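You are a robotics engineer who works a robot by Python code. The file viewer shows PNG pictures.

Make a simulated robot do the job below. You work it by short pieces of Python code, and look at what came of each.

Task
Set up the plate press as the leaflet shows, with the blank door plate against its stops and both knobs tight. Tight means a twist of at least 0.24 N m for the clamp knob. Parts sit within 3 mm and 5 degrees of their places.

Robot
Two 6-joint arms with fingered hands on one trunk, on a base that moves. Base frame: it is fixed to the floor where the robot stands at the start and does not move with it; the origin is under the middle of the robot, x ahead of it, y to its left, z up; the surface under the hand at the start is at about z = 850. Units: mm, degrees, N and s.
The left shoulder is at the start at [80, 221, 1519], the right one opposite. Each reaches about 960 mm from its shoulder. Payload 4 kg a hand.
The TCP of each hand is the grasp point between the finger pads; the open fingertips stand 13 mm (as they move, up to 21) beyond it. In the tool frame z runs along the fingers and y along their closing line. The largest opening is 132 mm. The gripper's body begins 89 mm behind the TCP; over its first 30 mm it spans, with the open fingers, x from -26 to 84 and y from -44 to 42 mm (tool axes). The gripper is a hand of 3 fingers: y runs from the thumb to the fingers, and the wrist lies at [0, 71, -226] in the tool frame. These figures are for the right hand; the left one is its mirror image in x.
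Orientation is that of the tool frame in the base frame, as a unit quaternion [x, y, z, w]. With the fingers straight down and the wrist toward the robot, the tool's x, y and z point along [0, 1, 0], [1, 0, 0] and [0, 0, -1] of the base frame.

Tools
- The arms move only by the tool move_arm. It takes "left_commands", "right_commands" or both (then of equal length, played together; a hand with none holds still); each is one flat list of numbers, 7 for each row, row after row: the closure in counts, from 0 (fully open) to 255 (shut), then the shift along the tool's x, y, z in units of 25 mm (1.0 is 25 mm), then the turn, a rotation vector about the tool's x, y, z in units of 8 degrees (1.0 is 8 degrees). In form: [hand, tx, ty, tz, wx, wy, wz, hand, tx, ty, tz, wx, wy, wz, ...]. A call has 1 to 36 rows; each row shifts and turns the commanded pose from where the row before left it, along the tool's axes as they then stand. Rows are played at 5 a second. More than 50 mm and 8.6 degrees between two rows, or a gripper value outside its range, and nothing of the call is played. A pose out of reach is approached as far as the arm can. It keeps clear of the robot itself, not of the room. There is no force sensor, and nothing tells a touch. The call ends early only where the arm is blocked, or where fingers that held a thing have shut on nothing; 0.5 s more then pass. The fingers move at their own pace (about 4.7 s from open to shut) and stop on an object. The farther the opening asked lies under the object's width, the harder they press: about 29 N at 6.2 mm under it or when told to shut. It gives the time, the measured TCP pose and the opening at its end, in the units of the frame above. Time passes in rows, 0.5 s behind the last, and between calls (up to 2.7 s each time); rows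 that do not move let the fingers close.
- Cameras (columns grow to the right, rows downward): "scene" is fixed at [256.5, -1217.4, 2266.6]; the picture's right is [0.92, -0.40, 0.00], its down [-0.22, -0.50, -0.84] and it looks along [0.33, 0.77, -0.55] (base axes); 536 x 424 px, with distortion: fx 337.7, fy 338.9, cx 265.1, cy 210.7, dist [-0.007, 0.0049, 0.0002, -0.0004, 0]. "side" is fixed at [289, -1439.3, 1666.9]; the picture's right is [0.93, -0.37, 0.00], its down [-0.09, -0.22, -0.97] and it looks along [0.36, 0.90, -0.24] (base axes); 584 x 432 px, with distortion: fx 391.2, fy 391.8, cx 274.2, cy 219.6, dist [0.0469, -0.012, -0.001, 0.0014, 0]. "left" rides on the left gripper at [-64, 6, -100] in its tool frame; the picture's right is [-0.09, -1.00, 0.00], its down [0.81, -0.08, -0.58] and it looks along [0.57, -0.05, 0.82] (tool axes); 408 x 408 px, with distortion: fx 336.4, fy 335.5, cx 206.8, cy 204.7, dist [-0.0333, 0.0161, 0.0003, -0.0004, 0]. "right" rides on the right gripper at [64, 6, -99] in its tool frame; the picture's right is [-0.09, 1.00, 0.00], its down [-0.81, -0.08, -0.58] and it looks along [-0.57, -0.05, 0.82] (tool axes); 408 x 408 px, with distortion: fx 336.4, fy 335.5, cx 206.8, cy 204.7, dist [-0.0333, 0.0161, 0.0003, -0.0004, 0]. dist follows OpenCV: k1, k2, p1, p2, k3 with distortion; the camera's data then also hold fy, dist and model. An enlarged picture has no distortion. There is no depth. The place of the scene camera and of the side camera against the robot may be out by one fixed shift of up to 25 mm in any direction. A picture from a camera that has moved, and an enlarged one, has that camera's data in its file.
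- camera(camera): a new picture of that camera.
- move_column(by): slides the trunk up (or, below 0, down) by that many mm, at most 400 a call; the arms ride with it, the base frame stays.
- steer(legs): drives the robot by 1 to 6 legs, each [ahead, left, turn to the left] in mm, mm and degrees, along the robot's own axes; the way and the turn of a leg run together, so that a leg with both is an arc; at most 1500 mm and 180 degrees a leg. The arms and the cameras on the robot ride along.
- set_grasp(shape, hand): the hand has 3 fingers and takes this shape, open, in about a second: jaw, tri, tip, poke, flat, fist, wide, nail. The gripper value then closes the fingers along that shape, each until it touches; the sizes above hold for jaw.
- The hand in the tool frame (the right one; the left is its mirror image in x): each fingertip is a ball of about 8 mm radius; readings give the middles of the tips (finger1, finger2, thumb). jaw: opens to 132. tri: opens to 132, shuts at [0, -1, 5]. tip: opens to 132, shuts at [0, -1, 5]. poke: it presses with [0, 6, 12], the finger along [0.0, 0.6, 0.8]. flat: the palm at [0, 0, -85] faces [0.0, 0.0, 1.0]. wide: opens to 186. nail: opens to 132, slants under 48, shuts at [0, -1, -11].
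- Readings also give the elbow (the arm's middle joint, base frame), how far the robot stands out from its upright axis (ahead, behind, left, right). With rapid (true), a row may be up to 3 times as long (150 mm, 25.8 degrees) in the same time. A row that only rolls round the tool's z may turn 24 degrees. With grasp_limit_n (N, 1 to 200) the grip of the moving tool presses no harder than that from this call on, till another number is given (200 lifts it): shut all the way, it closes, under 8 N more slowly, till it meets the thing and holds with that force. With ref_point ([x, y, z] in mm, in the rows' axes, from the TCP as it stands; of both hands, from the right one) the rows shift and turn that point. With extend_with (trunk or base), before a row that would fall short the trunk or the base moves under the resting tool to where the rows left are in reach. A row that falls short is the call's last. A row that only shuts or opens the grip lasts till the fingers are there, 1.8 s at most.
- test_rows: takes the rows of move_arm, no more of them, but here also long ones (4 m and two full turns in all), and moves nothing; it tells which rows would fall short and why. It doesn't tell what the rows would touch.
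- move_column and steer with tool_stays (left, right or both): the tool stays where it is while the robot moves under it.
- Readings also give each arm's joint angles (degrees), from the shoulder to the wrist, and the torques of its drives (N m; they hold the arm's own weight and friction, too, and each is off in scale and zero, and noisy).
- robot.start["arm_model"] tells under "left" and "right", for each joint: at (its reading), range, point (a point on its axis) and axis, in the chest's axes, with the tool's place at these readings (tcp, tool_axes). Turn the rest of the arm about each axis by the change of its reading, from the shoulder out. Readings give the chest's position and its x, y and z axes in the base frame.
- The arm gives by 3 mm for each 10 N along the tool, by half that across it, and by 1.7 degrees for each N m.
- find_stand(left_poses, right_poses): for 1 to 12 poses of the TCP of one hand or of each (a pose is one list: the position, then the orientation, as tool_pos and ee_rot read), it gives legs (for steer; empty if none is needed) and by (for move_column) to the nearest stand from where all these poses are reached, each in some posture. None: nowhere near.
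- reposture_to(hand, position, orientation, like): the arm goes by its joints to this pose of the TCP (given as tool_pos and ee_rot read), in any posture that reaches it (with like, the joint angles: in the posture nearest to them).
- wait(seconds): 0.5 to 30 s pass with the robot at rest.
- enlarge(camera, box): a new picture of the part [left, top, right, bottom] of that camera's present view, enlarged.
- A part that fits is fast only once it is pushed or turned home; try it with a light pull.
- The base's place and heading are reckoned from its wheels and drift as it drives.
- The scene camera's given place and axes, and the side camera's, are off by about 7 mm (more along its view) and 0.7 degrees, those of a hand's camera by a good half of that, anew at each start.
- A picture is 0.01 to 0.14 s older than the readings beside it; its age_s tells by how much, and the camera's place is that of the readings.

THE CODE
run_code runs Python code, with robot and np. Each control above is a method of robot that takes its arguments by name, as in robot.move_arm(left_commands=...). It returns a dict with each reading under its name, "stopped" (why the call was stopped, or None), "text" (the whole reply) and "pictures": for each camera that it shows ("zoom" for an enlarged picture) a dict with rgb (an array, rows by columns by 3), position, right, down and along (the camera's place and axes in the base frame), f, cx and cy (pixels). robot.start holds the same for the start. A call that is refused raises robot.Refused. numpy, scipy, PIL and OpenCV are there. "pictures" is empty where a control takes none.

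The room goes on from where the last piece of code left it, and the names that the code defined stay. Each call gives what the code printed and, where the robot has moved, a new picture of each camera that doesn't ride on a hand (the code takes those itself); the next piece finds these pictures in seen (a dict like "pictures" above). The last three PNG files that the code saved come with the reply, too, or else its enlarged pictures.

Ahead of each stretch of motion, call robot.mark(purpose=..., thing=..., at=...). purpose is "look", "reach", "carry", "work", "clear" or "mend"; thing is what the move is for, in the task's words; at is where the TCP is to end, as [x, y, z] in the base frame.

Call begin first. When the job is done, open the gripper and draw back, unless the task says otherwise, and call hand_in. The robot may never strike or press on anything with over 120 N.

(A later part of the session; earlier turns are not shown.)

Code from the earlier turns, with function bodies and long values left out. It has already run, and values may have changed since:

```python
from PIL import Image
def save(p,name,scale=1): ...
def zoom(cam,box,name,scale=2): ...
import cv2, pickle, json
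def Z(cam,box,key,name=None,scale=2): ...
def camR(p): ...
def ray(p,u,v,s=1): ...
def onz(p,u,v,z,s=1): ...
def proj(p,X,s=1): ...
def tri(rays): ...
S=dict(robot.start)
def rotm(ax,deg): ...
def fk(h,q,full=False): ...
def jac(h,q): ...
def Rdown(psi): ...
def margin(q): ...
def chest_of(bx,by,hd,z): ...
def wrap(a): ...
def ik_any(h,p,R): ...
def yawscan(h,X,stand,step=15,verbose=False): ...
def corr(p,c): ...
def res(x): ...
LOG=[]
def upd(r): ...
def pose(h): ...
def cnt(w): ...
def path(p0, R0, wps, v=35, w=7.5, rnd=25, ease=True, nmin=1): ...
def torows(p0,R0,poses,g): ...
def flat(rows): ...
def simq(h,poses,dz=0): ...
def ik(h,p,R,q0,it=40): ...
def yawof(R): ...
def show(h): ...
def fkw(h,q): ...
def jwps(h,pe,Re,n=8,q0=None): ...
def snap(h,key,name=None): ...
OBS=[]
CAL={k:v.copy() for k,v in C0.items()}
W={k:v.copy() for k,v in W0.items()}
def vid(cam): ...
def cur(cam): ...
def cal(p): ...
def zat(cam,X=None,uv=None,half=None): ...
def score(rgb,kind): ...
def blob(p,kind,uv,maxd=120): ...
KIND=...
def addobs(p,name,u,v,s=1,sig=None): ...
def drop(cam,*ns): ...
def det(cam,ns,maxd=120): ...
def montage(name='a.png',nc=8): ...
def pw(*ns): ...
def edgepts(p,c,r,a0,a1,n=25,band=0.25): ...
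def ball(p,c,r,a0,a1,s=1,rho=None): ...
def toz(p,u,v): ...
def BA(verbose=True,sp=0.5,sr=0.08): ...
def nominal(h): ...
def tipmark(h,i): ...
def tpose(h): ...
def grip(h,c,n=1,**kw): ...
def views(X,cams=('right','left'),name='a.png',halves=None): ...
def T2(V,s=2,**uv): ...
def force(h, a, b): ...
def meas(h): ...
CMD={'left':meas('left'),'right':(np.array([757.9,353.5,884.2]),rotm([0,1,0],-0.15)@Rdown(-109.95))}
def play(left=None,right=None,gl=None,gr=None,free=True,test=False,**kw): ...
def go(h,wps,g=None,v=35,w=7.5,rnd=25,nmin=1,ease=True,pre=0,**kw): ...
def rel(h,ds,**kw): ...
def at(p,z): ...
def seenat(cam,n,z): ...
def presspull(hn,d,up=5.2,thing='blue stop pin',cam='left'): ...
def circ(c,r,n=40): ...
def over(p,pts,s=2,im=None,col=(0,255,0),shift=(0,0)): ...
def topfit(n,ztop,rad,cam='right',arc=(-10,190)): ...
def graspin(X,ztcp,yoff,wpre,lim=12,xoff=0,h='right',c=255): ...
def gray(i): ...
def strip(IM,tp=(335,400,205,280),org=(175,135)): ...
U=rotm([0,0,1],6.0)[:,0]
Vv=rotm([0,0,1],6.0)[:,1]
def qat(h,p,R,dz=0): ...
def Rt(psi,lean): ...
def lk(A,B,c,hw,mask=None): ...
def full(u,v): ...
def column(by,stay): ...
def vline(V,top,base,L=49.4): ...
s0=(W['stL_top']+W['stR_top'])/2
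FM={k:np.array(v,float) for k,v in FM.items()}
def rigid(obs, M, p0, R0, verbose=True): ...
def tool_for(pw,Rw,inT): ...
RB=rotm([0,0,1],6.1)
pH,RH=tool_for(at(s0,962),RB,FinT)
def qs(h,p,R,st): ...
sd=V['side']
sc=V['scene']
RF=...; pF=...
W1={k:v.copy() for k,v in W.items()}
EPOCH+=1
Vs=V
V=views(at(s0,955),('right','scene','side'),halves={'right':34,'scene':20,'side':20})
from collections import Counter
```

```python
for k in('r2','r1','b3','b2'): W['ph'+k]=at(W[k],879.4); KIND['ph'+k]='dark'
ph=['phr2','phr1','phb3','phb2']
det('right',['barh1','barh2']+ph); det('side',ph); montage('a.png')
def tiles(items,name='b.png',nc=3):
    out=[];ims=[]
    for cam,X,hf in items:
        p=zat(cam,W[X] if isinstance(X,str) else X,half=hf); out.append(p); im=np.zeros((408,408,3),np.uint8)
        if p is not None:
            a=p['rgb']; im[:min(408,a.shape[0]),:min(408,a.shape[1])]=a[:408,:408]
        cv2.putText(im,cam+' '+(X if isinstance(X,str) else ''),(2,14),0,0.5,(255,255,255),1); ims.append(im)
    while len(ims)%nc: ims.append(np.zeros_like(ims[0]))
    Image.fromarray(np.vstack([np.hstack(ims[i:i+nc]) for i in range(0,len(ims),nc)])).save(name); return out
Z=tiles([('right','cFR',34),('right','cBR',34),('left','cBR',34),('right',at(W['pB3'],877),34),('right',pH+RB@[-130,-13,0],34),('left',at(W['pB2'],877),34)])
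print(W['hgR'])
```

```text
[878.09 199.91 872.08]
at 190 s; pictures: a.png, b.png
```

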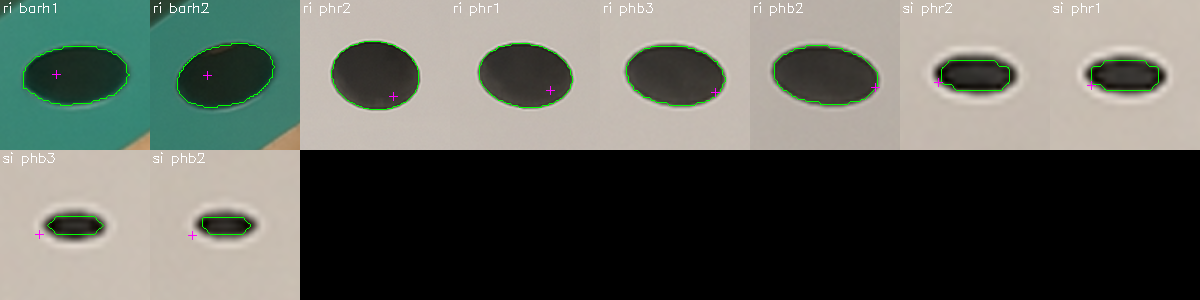

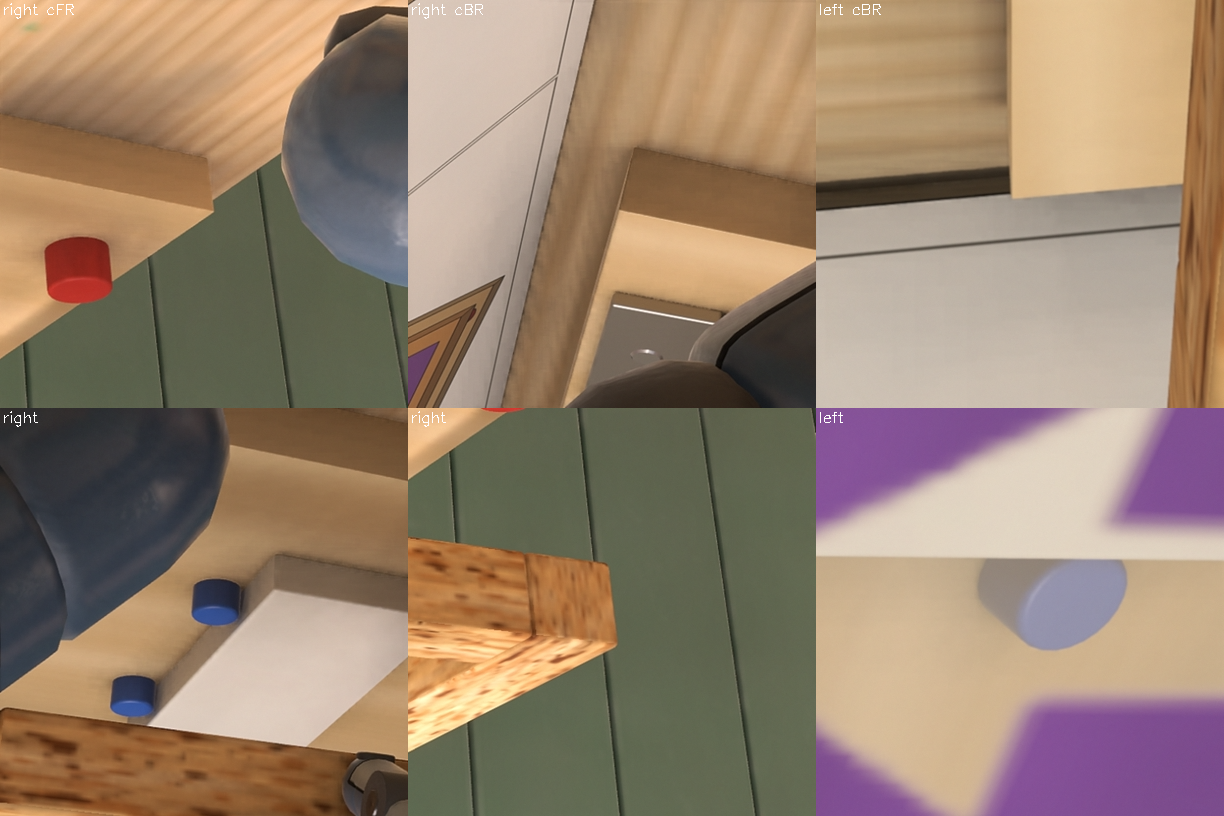

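```python
addobs(Z[0],'cFR',213.5,211);addobs(Z[1],'cBR',212.5,209.5);addobs(Z[2],'cBR',196,198)
lf=cur('left'); zl=zat('left',uv=(262,364),half=34); b=blob(zl,'dark',proj(zl,onz(lf,524.5,728,960,2))[0],60); print(b[1])
br=[blob(V['right'],'dark',np.array(u)/2,20)[1] for u in((508,362),(334,606))]; print(np.array(br)*2+.5)
new={'F2hR':[(V['right'],508,362,2),(zl,*b[1],1),(V['scene'],701,571,2)],
 'F2BR':[(V['side'],978,609,2),(V['scene'],863,675,2),(lf,355,771,2)],
 'F2jBR':[(V['side'],829,644,2),(V['scene'],759,718,2),(V['right'],725,243,2),(lf,358,720,2)],
 'F2iBR':[(V['side'],752,585,2),(V['scene'],698,648,2),(lf,461,710,2),(V['right'],686,296,2)],
 'F2FR':[(Vs['side'],299,513,2),(Z[4],617-408,645-408,1)]}
for n,os_ in new.items():
    W[n]=tri([ray(cal(p),u,v,s) for p,u,v,s in os_])[0]
    for p,u,v,s in os_: addobs(p,n,u,v,s,sig=0.002 if p is lf else None)
BA()
def newframe():
    global s0,U,Vv,RB
    s0=(W['stL_top']+W['stR_top'])/2; d=W['stL_top']-W['stR_top']; print('studs',W['stL_top'],W['stR_top'],'yaw',np.degrees(np.arctan2(-d[0],d[1])),np.linalg.norm(d))
    d=W['cBR']-W['cFR']+W['cBL']-W['cFL']; y1=np.degrees(np.arctan2(d[1],d[0])); d=W['hRL']-W['hRR']; y2=np.degrees(np.arctan2(-d[0],d[1])); print('yaws',y1,y2)
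    RB=rotm([0,0,1],(y1+y2)/2); U,Vv=RB[:,0],RB[:,1]
newframe()
for n in new: print(n,W[n])
for k in('stL_top','stR_top','stL_bot','stR_bot','hRL','hRR','hB2','hB3','cFL','cFR','cBL','cBR'): print(k,RB.T@(W[k]-s0),W[k]-W1[k])
obs=[(p,n[2:],u,v,s) for n,os_ in new.items() for p,u,v,s in os_]+[(V['right'],'hL',334,606,2),(V['right'],'BL',182,683,2),(V['right'],'iBL',410,650,2),(Vs['side'],'FL',111,318,2)]
pF,RF=rigid(obs,FM,pF,RF)
for h,k in(('hR','stR_top'),('hL','stL_top')): print(h,RB.T@(pF+RF@FM[h+'b']-W[k]))
```

```text
[204.12 203.4 ]
[[507.9  361.65]
 [334.18 606.61]]
rms 0.63 bad [('right@190.4', 'F2iBR', [-3.5, 4.8])]
{'scene': [-9.46, -0.22, -22.03, 0.09, 0.2, 0.02], 'side': [-13.38, -2.05, -9.58, 0.13, -0.33, 0.3], 'left': [-6.32, 0.97, -8.4, 0.15, -0.02, -0.16], 'right': [-1.47, -4.02, -3.73, -0.02, 0.35, -0.22]} {0: array([ 1.18, -1.81, -0.01]), 1: array([-1.24, -2.28,  0.13])}
{'right@178.6': [0.32, 0.03, 0.55, 0.02, 0.07, 0.04], 'left@190.4': [0.15, 0.16, 0.05, -0.05, 0.02, -0.03], 'right@190.4': [0.17, -0.15, 0.02, 0.07, 0.01, -0.03]}
studs [876.89 342.78 921.87] [889.79 223.58 921.84] yaw 6.177708404665285 119.89601650928293
yaws 5.943457818719142 6.049098880645245
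F2hR [890.84 220.87 964.67]
F2BR [908.98 173.5  964.07]
F2jBR [882.13 170.25 963.58]
F2iBR [878.58 197.13 963.93]
F2FR [652.26 145.78 962.45]
stL_top [-0.19 59.95  0.02] [-1.55 -2.16 -0.  ]
stR_top [  0.19 -59.95  -0.02] [-1.28 -2.07 -0.  ]
stL_bot [  0.48  60.7  -49.8 ] [-1.53 -2.13 -0.04]
stR_bot [  0.22 -58.44 -49.78] [-1.27 -2.1  -0.04]
hRL [-232.27   84.74  -54.62] [-1.53 -2.66  0.01]
hRR [-232.11  -85.28  -54.62] [-1.14 -2.67  0.  ]
hB2 [-86.68  39.96 -54.59] [-1.49 -2.34  0.  ]
hB3 [-86.53 -40.37 -54.62] [-1.31 -2.29  0.01]
cFL [-255.61  124.55  -54.67] [-1.6  -2.7   0.01]
cFR [-255.64 -125.13  -54.6 ] [-1.17 -2.75  0.02]
cBL [ 74.49 124.6  -54.65] [-1.73 -1.98  0.  ]
cBR [  75.53 -125.79  -54.65] [-1.15 -1.86 -0.01]
p [883.95 280.98 964.95] yaw,pitch,roll [ 6.15 -0.36  0.66] res [('right', 'hR', 0.6), ('left', 'hR', 0.8), ('scene', 'hR', 0.1), ('side', 'BR', 0.8), ('scene', 'BR', 1.0), ('left', 'BR', 0.4), ('side', 'jBR', 0.1), ('scene', 'jBR', 0.2), ('right', 'jBR', 0.5), ('left', 'jBR', 0.2), ('side', 'iBR', 0.3), ('scene', 'iBR', 0.7), ('left', 'iBR', 0.5), ('right', 'iBR', 2.9), ('side', 'FR', 0.2), ('right', 'FR', 0.7), ('right', 'hL', 0.4), ('right', 'BL', 0.4), ('right', 'iBL', 0.4), ('side', 'FL', 0.6)]
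hR [ 0.5  -2.02 18.43]
hL [ 0.55 -1.92 19.77]
at 190 s; pictures: 610_zoom.png
```

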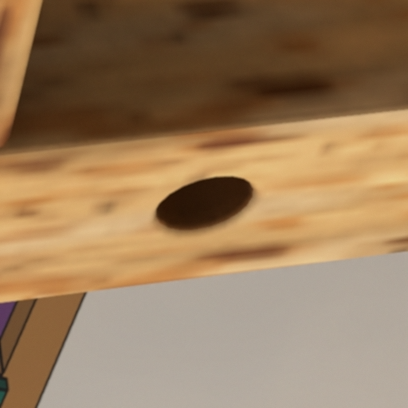

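```python
OBS[:]=[o for o in OBS if not(o[0]=='right@190.4' and o[1]=='F2iBR')]; BA(verbose=False); newframe()
obs=[o for o in obs if not(o[0]['cam']=='right' and o[1]=='iBR')]
pF,RF=rigid(obs,FM,pF,RF)
pT,RT=meas('left'); FinT=(RT.T@(pF-pT),RT.T@RF)
RFt=rotm([0,0,1],6.05)
p1,R1=tool_for(at(s0,921.9+24+3.5)-0.15*Vv,RFt,FinT); print(p1,pT)
CMD['left']=meas('left')
go('left',[(p1,R1)],v=5,w=1)
V=views(at(s0,945),('right','scene','side'),halves={'right':34,'scene':20,'side':20})
pT,RT=meas('left'); pF,RF=pT+RT@FinT[0],RT@FinT[1]
for h,k in(('hR','stR_top'),('hL','stL_top')): print(h,RB.T@(pF+RF@FM[h+'b']-W[k]))
```

```text
studs [877.06 342.6  921.9 ] [889.98 223.42 921.86] yaw 6.189118259977003 119.87815835953705
yaws 5.950232412184062 6.049655921876353
p [884.07 280.99 964.95] yaw,pitch,roll [ 6.22 -0.36  0.59] res [('right', 'hR', 0.3), ('left', 'hR', 0.7), ('scene', 'hR', 0.2), ('side', 'BR', 0.7), ('scene', 'BR', 0.9), ('left', 'BR', 0.5), ('side', 'jBR', 0.2), ('scene', 'jBR', 0.1), ('right', 'jBR', 0.3), ('left', 'jBR', 0.2), ('side', 'iBR', 0.4), ('scene', 'iBR', 0.7), ('left', 'iBR', 0.4), ('side', 'FR', 0.2), ('right', 'FR', 0.4), ('right', 'hL', 0.3), ('right', 'BL', 0.3), ('right', 'iBL', 0.5), ('side', 'FL', 0.4)]
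[777.34 174.1  943.85] [778.24 171.97 957.66]
left t 191.7 p [775.8 175.5 944.4] yaw -83.8 lean [-0.87, 9.67] w 25.8 tips [[-12.4, 19.0, 3.8], [12.2, 18.7, 3.8], [0.0, -20.0, 3.1]] 
   q [-23.5, -2.2, 0.0, 89.7, -46.7, -106.3, -71.7] tq [-0.95, 7.34, -0.31, 8.04, -1.26, -0.62, 0.02] chest [384.2, -47.9, 1585.2]
   meas [774.87 175.52 943.7 ] off [-2.48  1.42 -0.15] [-0.15, -0.4, 0.22]
hR [-2.48  1.84  4.04]
hL [-2.64  1.96  3.59]
at 192 s; pictures: scene, side, a.png, b.png, c.png
```

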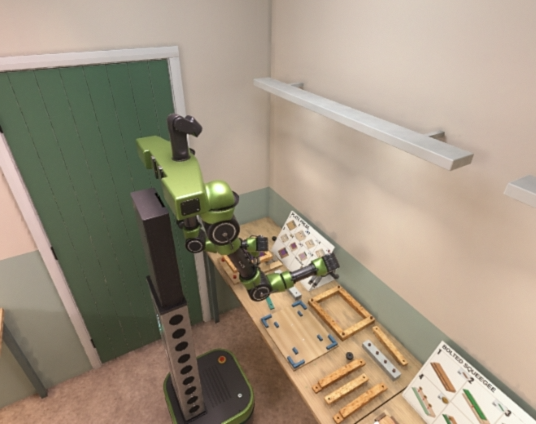

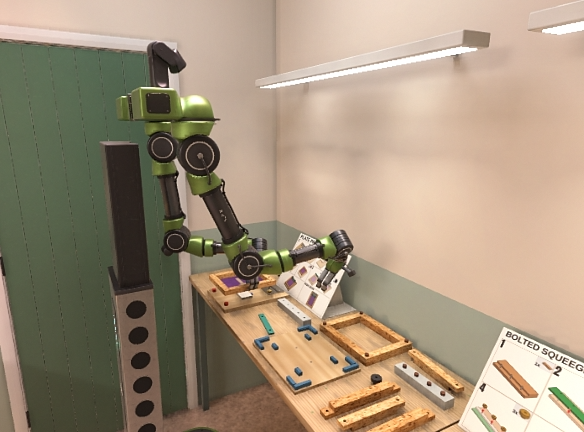

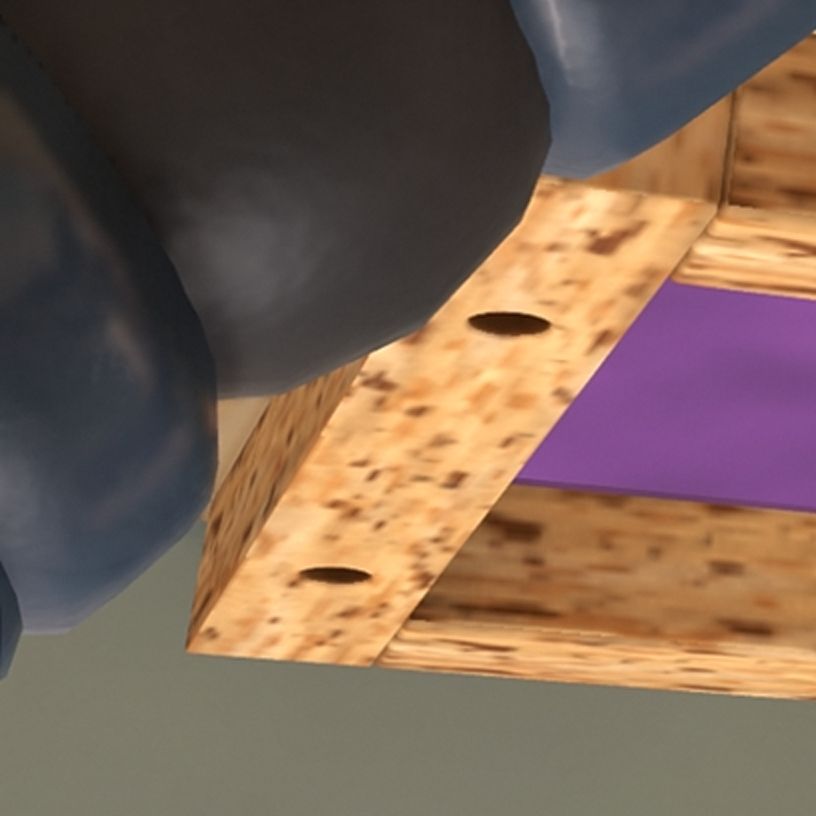

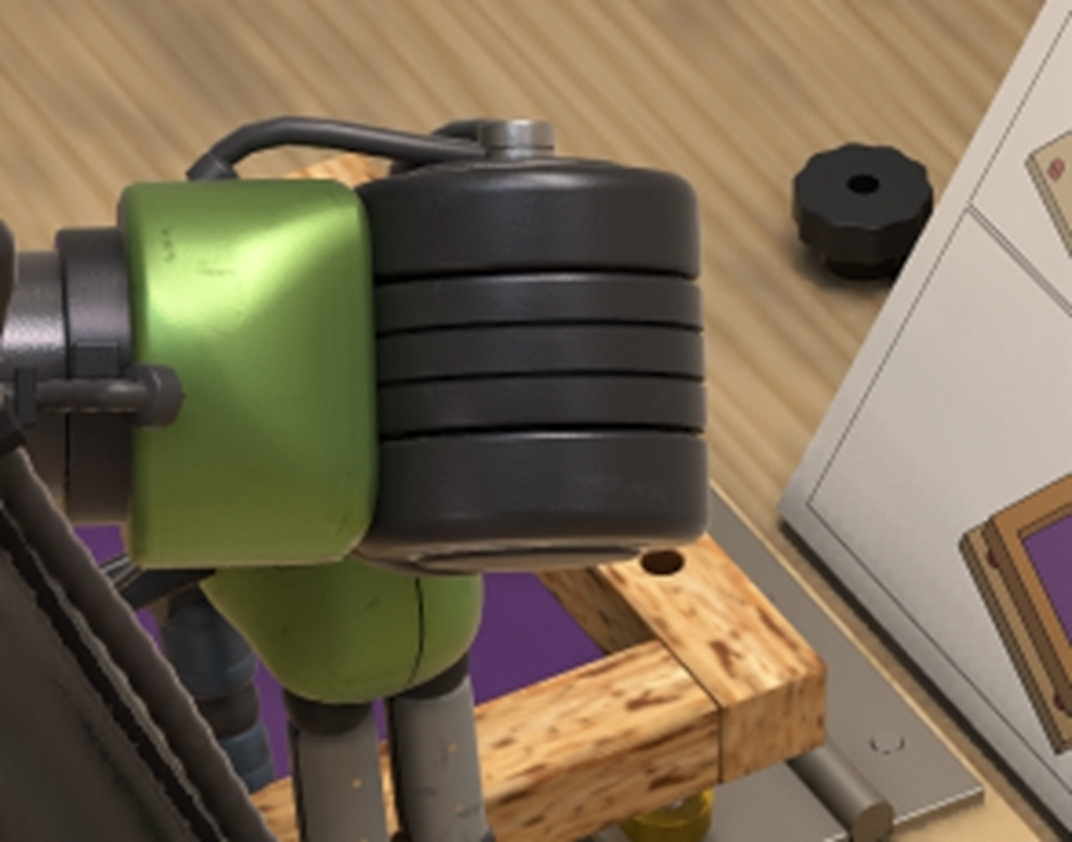

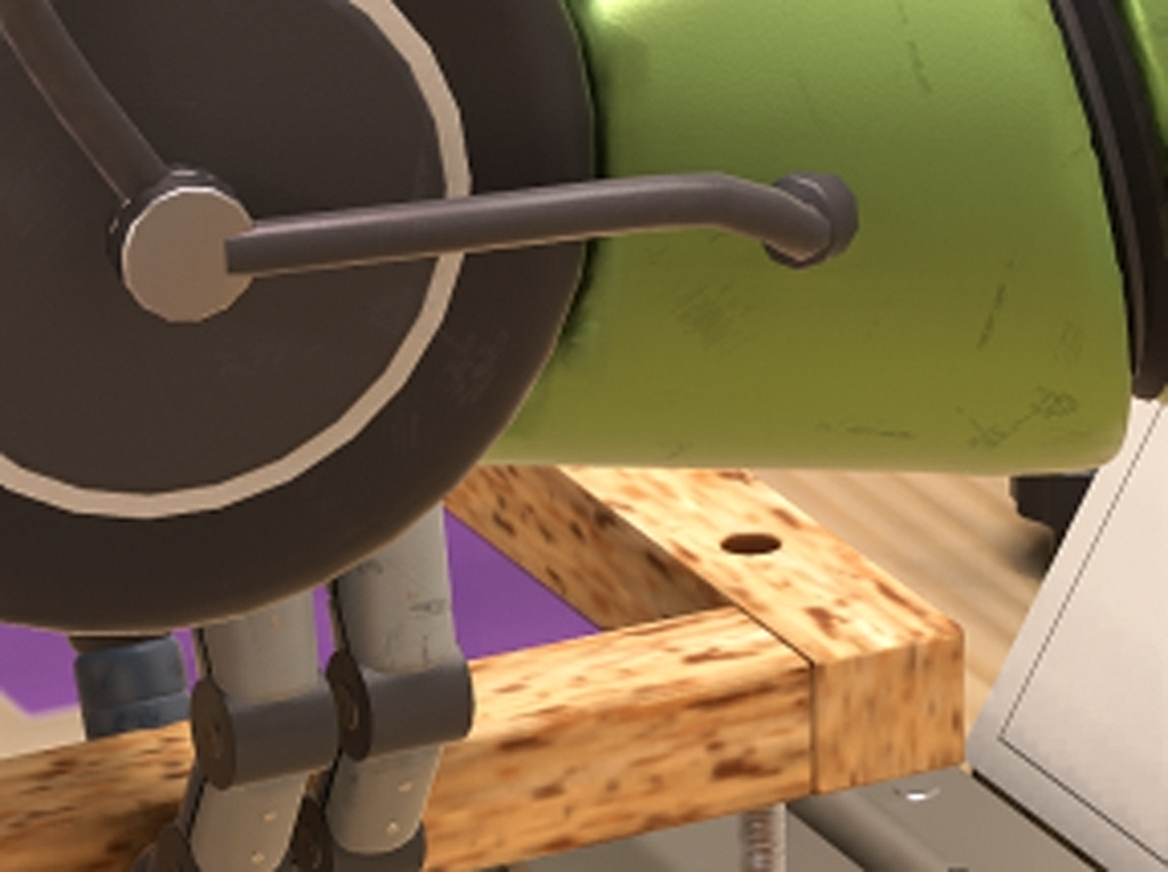

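```python
det('right',['barh1','barh2']+ph); montage('a.png')
Z=tiles([('right','cFR',34),('right','cBR',34),('left','cBR',34),('left',pF+RF@FM['hR'],34),('right',pF+RF@FM['FR'],34),('side',pF+RF@FM['FR'],20),('side',pF+RF@FM['FL'],20),('side',at(W['stR_top'],890),12),('left',pF+RF@FM['jBR'],34)])
print(S['robot x, y, heading'],meas('right')[0])
```

```text
[383.2, -46.2, 5.7] [ 966.91 -186.6  1053.79]
at 192 s; pictures: a.png, b.png
```

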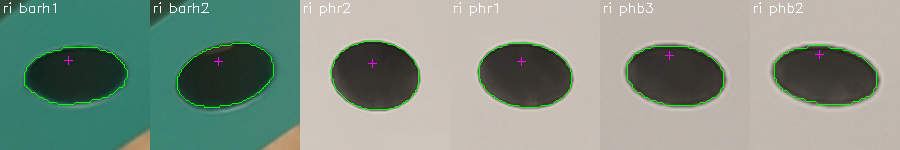

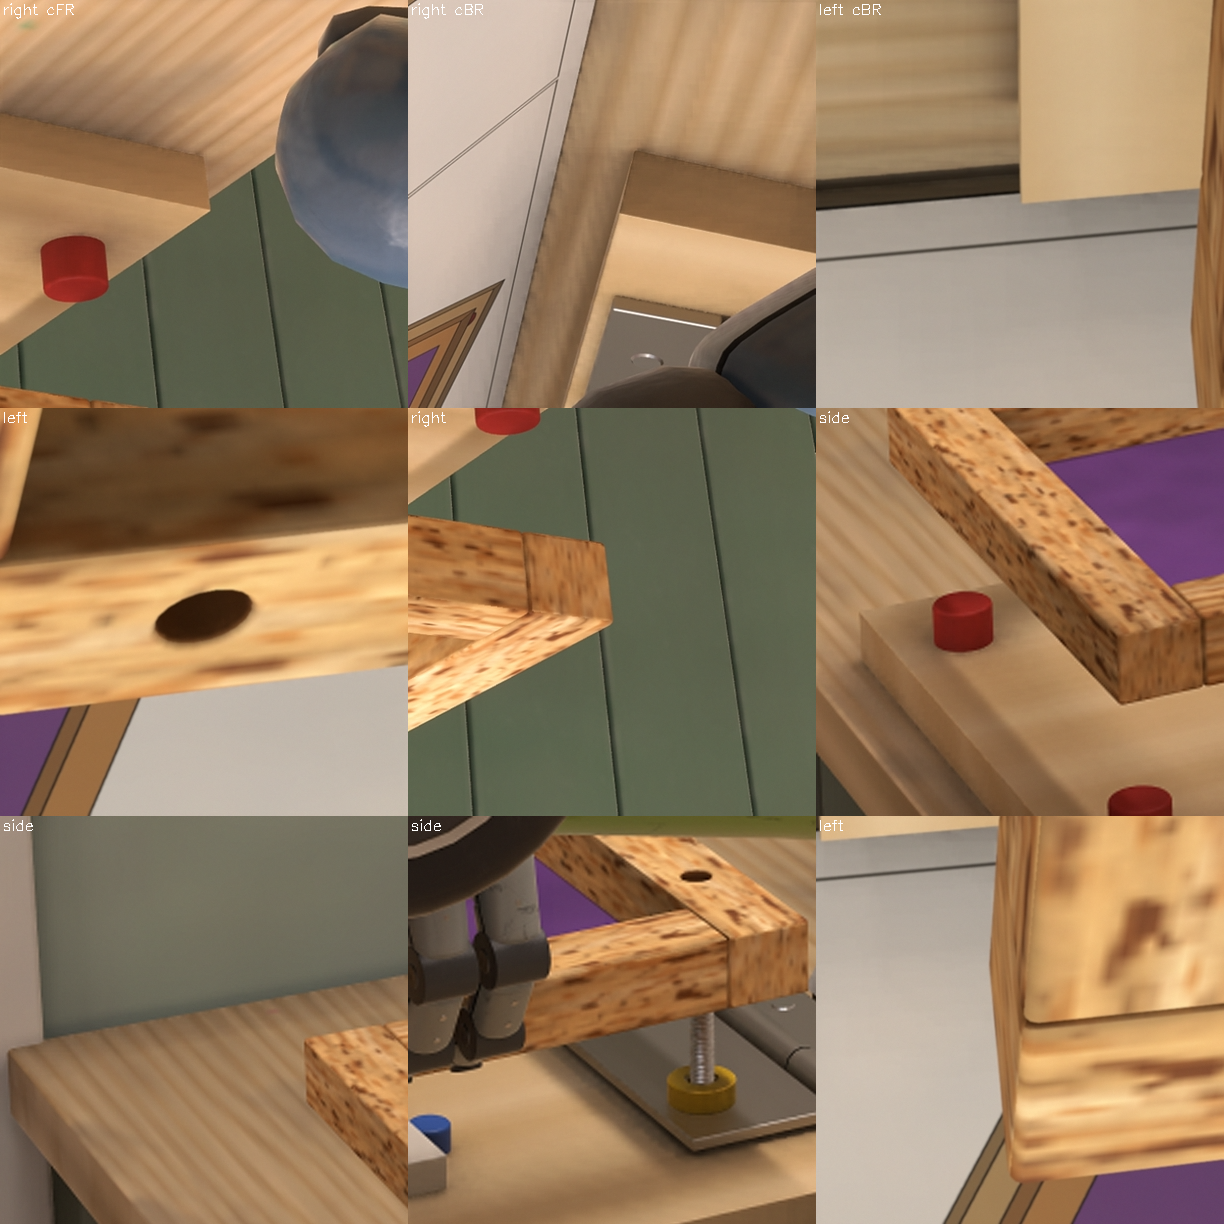

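```python
OBS[:]=[o for o in OBS if '@190.4' not in o[0] and not o[1].startswith('F2')]
addobs(Z[0],'cFR',210,210);addobs(Z[1],'cBR',620.5-408,213);addobs(Z[2],'cBR',1022-816,203.5)
new={'F3hR':[(V['right'],509.5,323.5,2),(Z[3],204,616-408,1),(V['scene'],662,561,2),(V['side'],751,543.5,2)],
 'F3BR':[(V['side'],962,627,2),(V['scene'],824,664,2),(Z[8],1013-816,1183-816,1)],
 'F3jBR':[(V['side'],813,662,2),(V['scene'],721,707,2),(V['right'],721,204,2),(Z[8],1023-816,1023-816,1)],
 'F3FR':[(Z[5],1119-816,636-408,1),(Z[4],612-408,624-408,1)]}
for n,os_ in new.items():
    W[n]=tri([ray(cal(p),u,v,s) for p,u,v,s in os_])[0]
    for p,u,v,s in os_: addobs(p,n,u,v,s)
BA(); newframe()
obs=[(p,n[2:],u,v,s) for n,os_ in new.items() for p,u,v,s in os_]+[(V['right'],'hL',335.5,575,2),(V['right'],'BL',186,653,2),(V['right'],'iBL',410,620,2),(Z[6],'FL',305,1040-816,1)]
pF,RF=rigid(obs,FM,pF,RF)
for h,k in(('hR','stR_top'),('hL','stL_top')): print(h,RB.T@(pF+RF@FM[h+'b']-W[k]))
print(RB.T@(W['F3hR']-W['stR_top']))
o,d=ray(cal(Z[7]),702.5-408,1030-816); X=o+d*((W['stR_top']-o)@Vv)/(d@Vv); print('stud in side',RB.T@(X-W['stR_top']))
```

```text
rms 0.54 bad []
{'scene': [-9.56, -0.21, -23.22, 0.09, 0.16, -0.08], 'side': [-11.81, -2.73, -10.95, 0.12, -0.4, 0.26], 'left': [-6.35, 1.03, -8.49, 0.17, -0.02, -0.17], 'right': [-1.53, -3.97, -3.77, 0.0, 0.37, -0.21]} {0: array([ 0.3 , -2.13,  0.09]), 1: array([-2.03, -2.6 ,  0.23])}
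{'right@178.6': [0.3, 0.07, 0.49, 0.01, 0.06, 0.03], 'left@191.7': [-0.02, -0.01, 0.16, 0.01, -0.0, -0.02], 'right@191.7': [0.04, -0.33, 0.26, 0.12, -0.01, -0.02]}
studs [875.89 342.6  921.94] [888.98 223.41 921.9 ] yaw 6.264669345161337 119.89871602036202
yaws 6.049067848803474 6.131003382727656
p [881.21 284.72 949.49] yaw,pitch,roll [ 6.49 -0.25 -0.05] res [('right', 'hR', 0.1), ('left', 'hR', 0.2), ('scene', 'hR', 0.4), ('side', 'hR', 0.3), ('side', 'BR', 0.6), ('scene', 'BR', 0.7), ('left', 'BR', 0.1), ('side', 'jBR', 0.2), ('scene', 'jBR', 0.4), ('right', 'jBR', 0.4), ('left', 'jBR', 0.3), ('side', 'FR', 0.3), ('right', 'FR', 0.7), ('right', 'hL', 0.3), ('right', 'BL', 0.3), ('right', 'iBL', 0.4), ('side', 'FL', 0.3)]
hR [-0.69  1.77  3.63]
hL [-1.17  1.87  3.5 ]
[-0.63  1.63 27.7 ]
stud in side [  0.33   0.   -24.6 ]
at 192 s; pictures: none, as the robot has not moved
```

```python
def nudge(h,pc,Rc,pt,Rt_):
    D=Rt_@Rc.T; return pt+D@(CMD[h][0]-pc),D@CMD[h][1]
pt=at(s0,pF[2]-1.5)-0.1*Vv+0.15*U; RFt=rotm([0,0,1],6.15)@rotm([0,1,0],-0.1)
go('left',[nudge('left',pF,RF,pt,RFt)],v=2,w=1,free=False)
def holes(pF,RF,cams=('side','scene')):
    rs=[]
    for c in cams:
        X=pF+RF@FM['hR']; p=zat(c,X,half=20); b=blob(p,'dark',proj(cal(p),X)[0],20); rs.append(ray(cal(p),*b[1])); print(c,b[1]*2+.5,b[2].sum())
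    return tri(rs)
X,e=holes(pt,RFt); print(RB.T@(X-W['stR_top']),e)
V=views(at(s0,945),('right','scene','side'),halves={'right':34,'scene':20,'side':20})
```

```text
left t 192.3 p [776.9 175.6 943.8] yaw -84.2 lean [-0.95, 9.78] w 25.6 tips [[-12.4, 19.0, 3.8], [12.2, 18.7, 3.8], [0.0, -20.0, 3.1]] 
   q [-23.7, -1.9, 0.0, 89.3, -46.8, -106.1, -72.1] tq [-2.18, 7.37, -0.57, 7.55, -1.28, -0.66, 0.05] chest [384.3, -47.7, 1585.2]
   meas [777.7  174.99 943.  ] off [0.63 1.5  0.48] [-0.0, -0.11, 0.02]
side [587.66 465.34] 189
scene [562.37 434.99] 203
[ 0.64 -0.37 26.1 ] [np.float64(0.02547438807873928), np.float64(0.025474388078544626)]
at 192 s; pictures: scene, side, a.png, b.png, c.png
```

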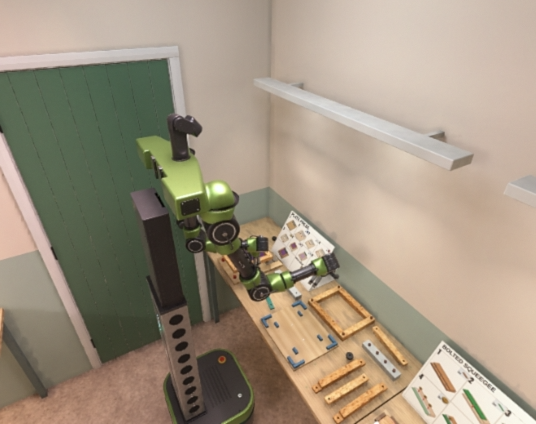

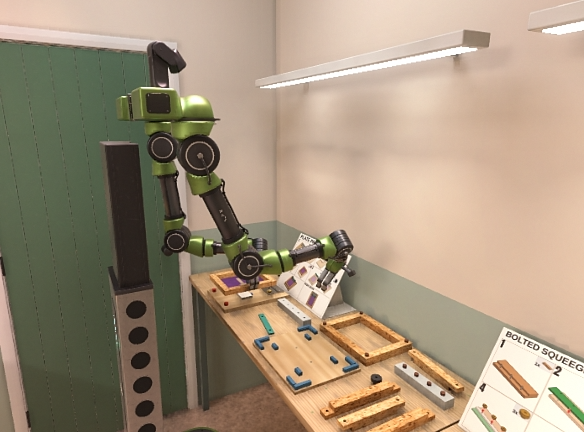

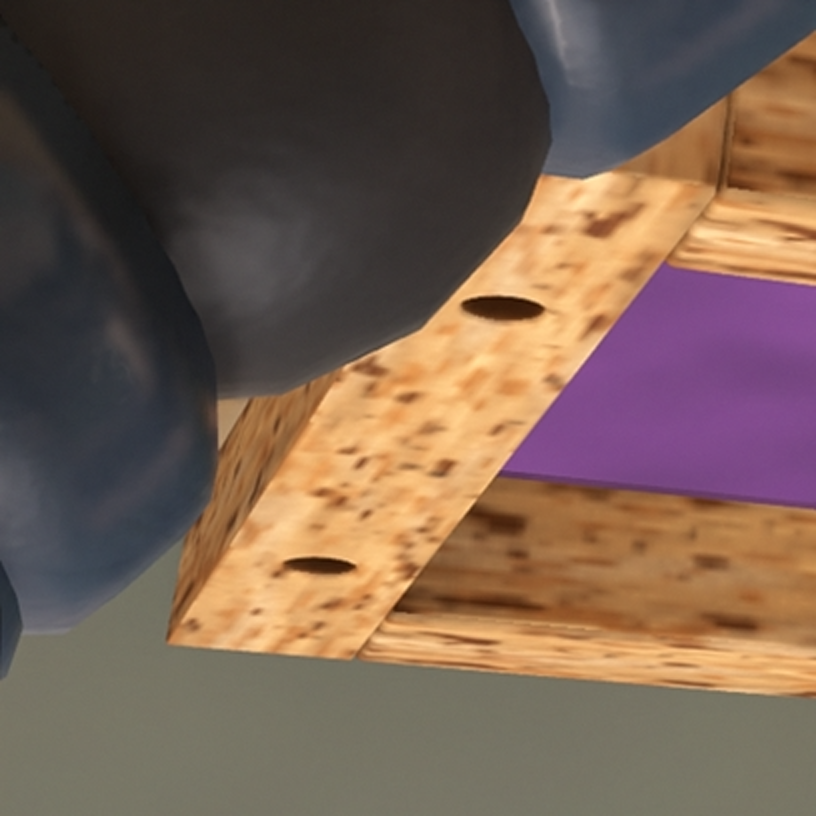

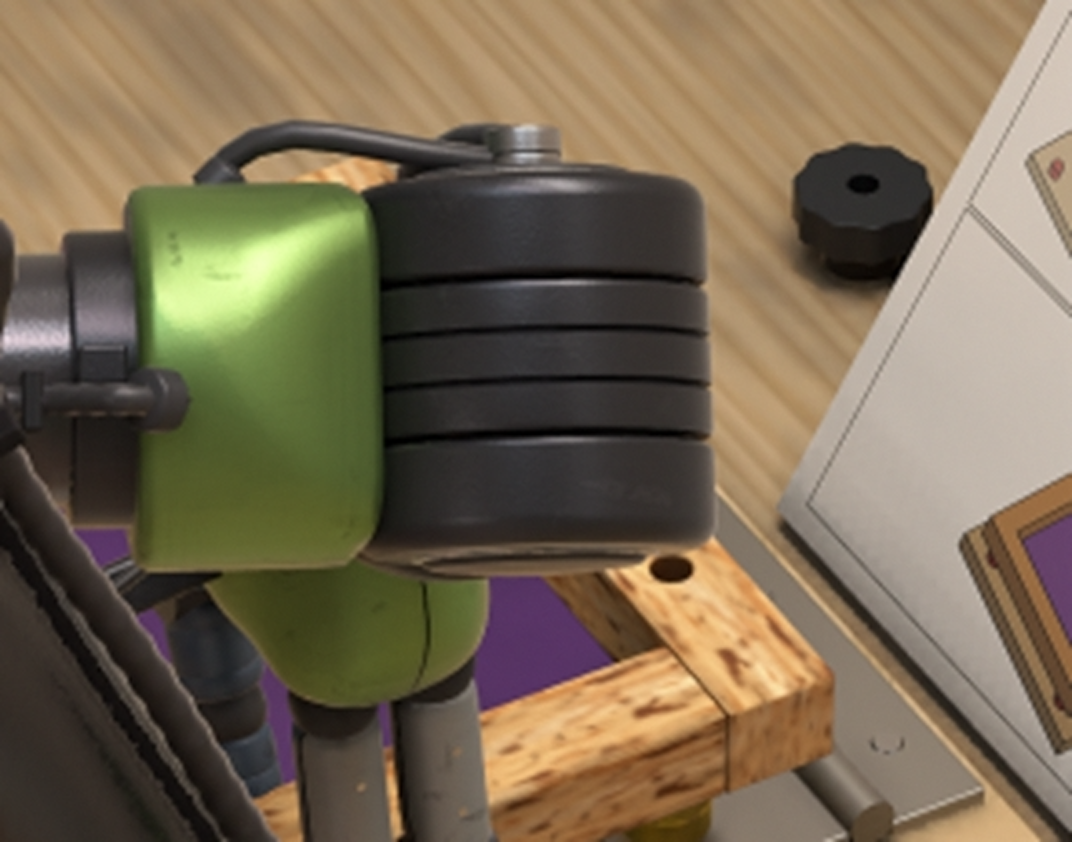

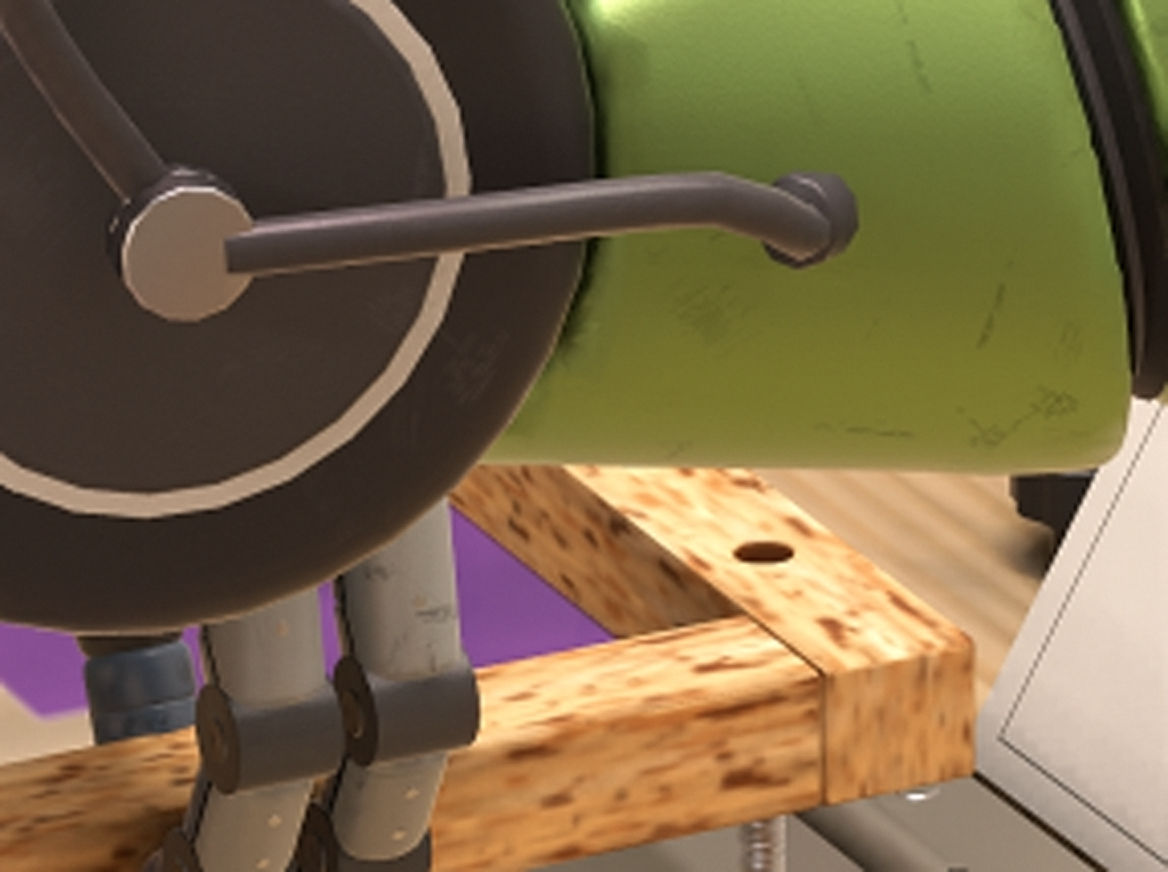

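```python
def holez(z):
    out=[]
    for k in('stR_top','stL_top'):
        X=at(W[k],z); p=zat('right',X,half=34); b=blob(p,'dark',proj(cal(p),X)[0],25)
        if b is None: out.append(None); continue
        o,d=ray(cal(p),*b[1]); Y=o+d*((W[k]-o)@Vv)/(d@Vv); out.append((RB.T@(Y-W[k]),b[2].sum()))
    return out
print(holez(948))
refL=LOG[-1]
rel('left',[np.array([0,0,-10])-0.3*U],v=2,free=False)
print(force('left',refL,LOG[-1]),holez(938))
X,e=holes(pt-[0,0,10],RFt); print(RB.T@(X-W['stR_top']),e)
V=views(at(s0,935),('right','side'),halves={'right':34,'scene':20,'side':45}); save(cur('left'),'c.png',2)
```

```text
[(array([ 0.72,  0.  , 27.7 ]), np.int64(314)), (array([ 1.81,  0.  , 28.43]), np.int64(167))]
left t 194.3 p [777.7 174.9 934.5] yaw -84.2 lean [-0.95, 9.78] w 25.5 tips [[-11.9, 18.8, 4.7], [12.2, 18.7, 3.8], [0.0, -20.0, 3.1]] 
   q [-23.7, -1.7, 0.0, 87.3, -46.5, -105.0, -70.7] tq [-1.74, 7.6, -0.62, 7.33, -1.25, -0.54, 0.09] chest [384.2, -47.8, 1585.2]
   meas [776.58 174.62 933.58] off [-0.18  1.16  1.06] [-0.05, -0.14, 0.06]
[-0.46 -0.35  1.21] [(array([-1.28, -0.  , 17.98]), np.int64(180)), (array([ 1.17,  0.  , 18.74]), np.int64(173))]
side [588.43 460.4 ] 236
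scene [564.26 443.14] 140
[-0.28 -2.64 17.6 ] [np.float64(0.17267523599430792), np.float64(0.17267523599402798)]
at 194 s; pictures: scene, side, a.png, b.png, c.png
```

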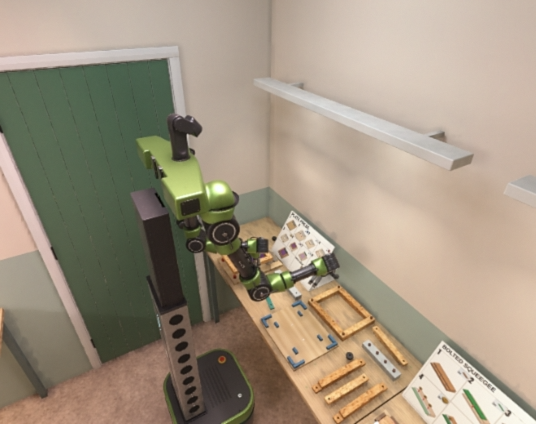

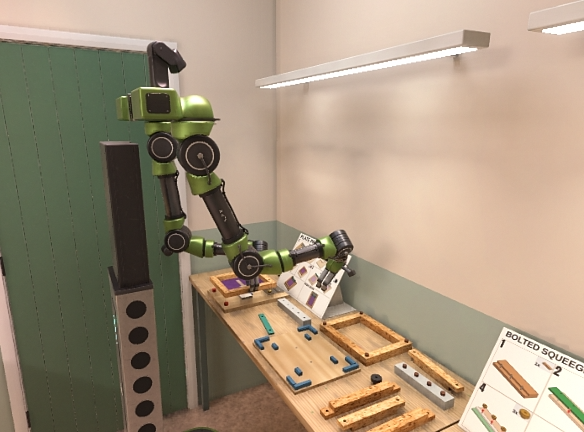

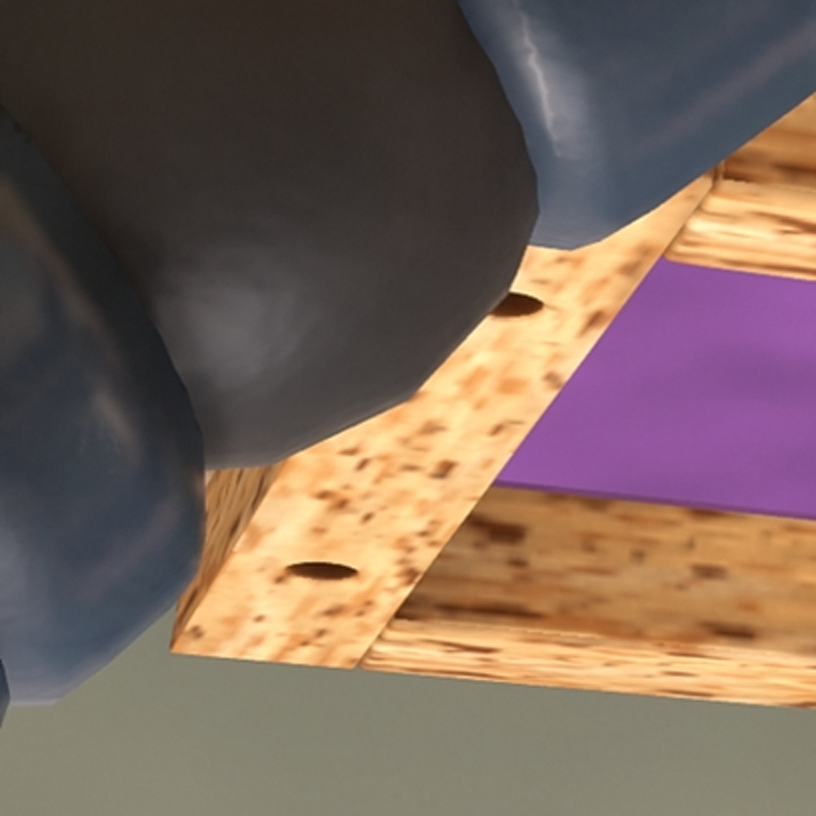

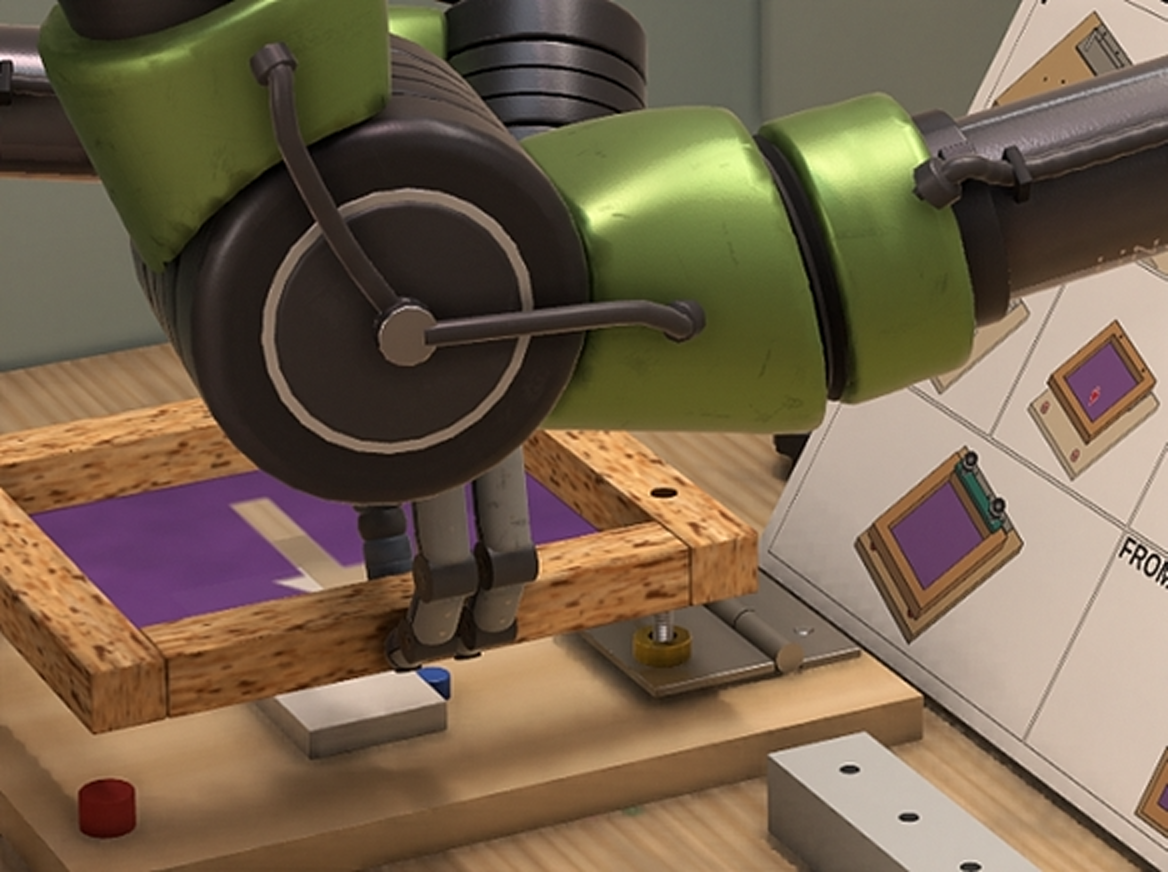

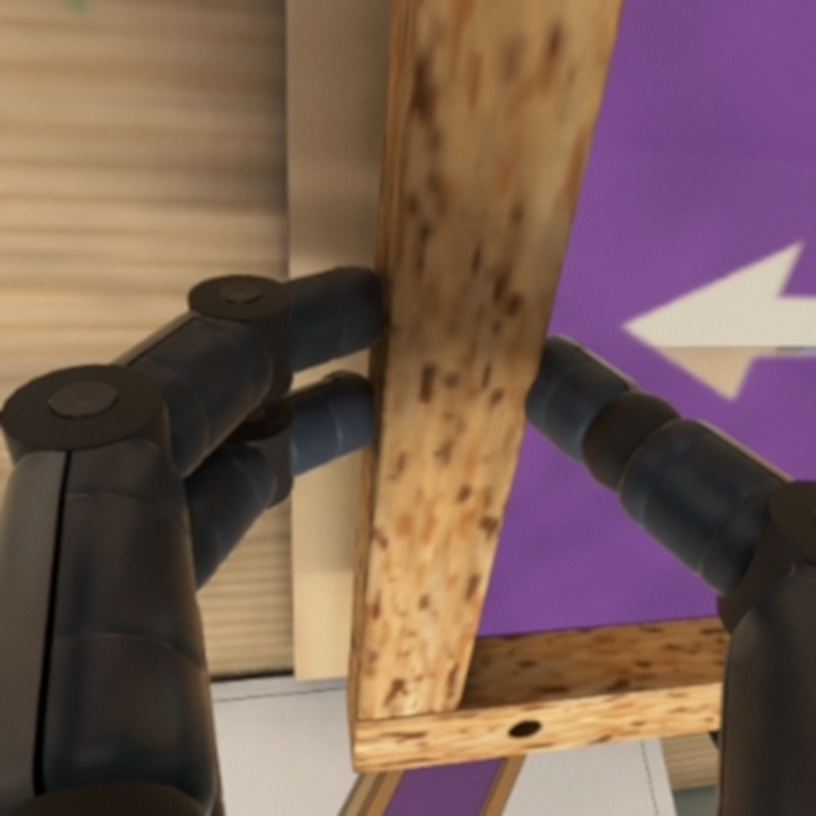

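```python
refL=LOG[-1]
p,R=CMD['left']; go('left',[(p+[0,0,-34.5],rotm([0,0,1],0.15)@R)],v=4,free=False)
print(force('left',refL,LOG[-1]))
V=views(at(s0,905)-90*U,('side','scene'),halves={'right':34,'scene':30,'side':45}); save(cur('left'),'c.png',2)
```

```text
left t 196.7 p [777.1 174.2 898.5] yaw -84.1 lean [-0.96, 9.89] w 25.5 tips [[-11.9, 18.8, 4.7], [12.2, 18.7, 3.8], [0.0, -20.0, 3.1]] 
   q [-23.7, -0.3, 0.0, 80.0, -45.5, -100.9, -66.3] tq [-2.03, 6.82, -0.67, 6.26, -0.67, -0.6, 0.05] chest [383.9, -47.9, 1585.2]
   meas [777.45 174.94 899.02] off [0.68 1.48 1.  ] [0.06, -0.13, -0.04]
[0.93 1.15 2.61]
at 197 s; pictures: scene, side, a.png, b.png, c.png
```

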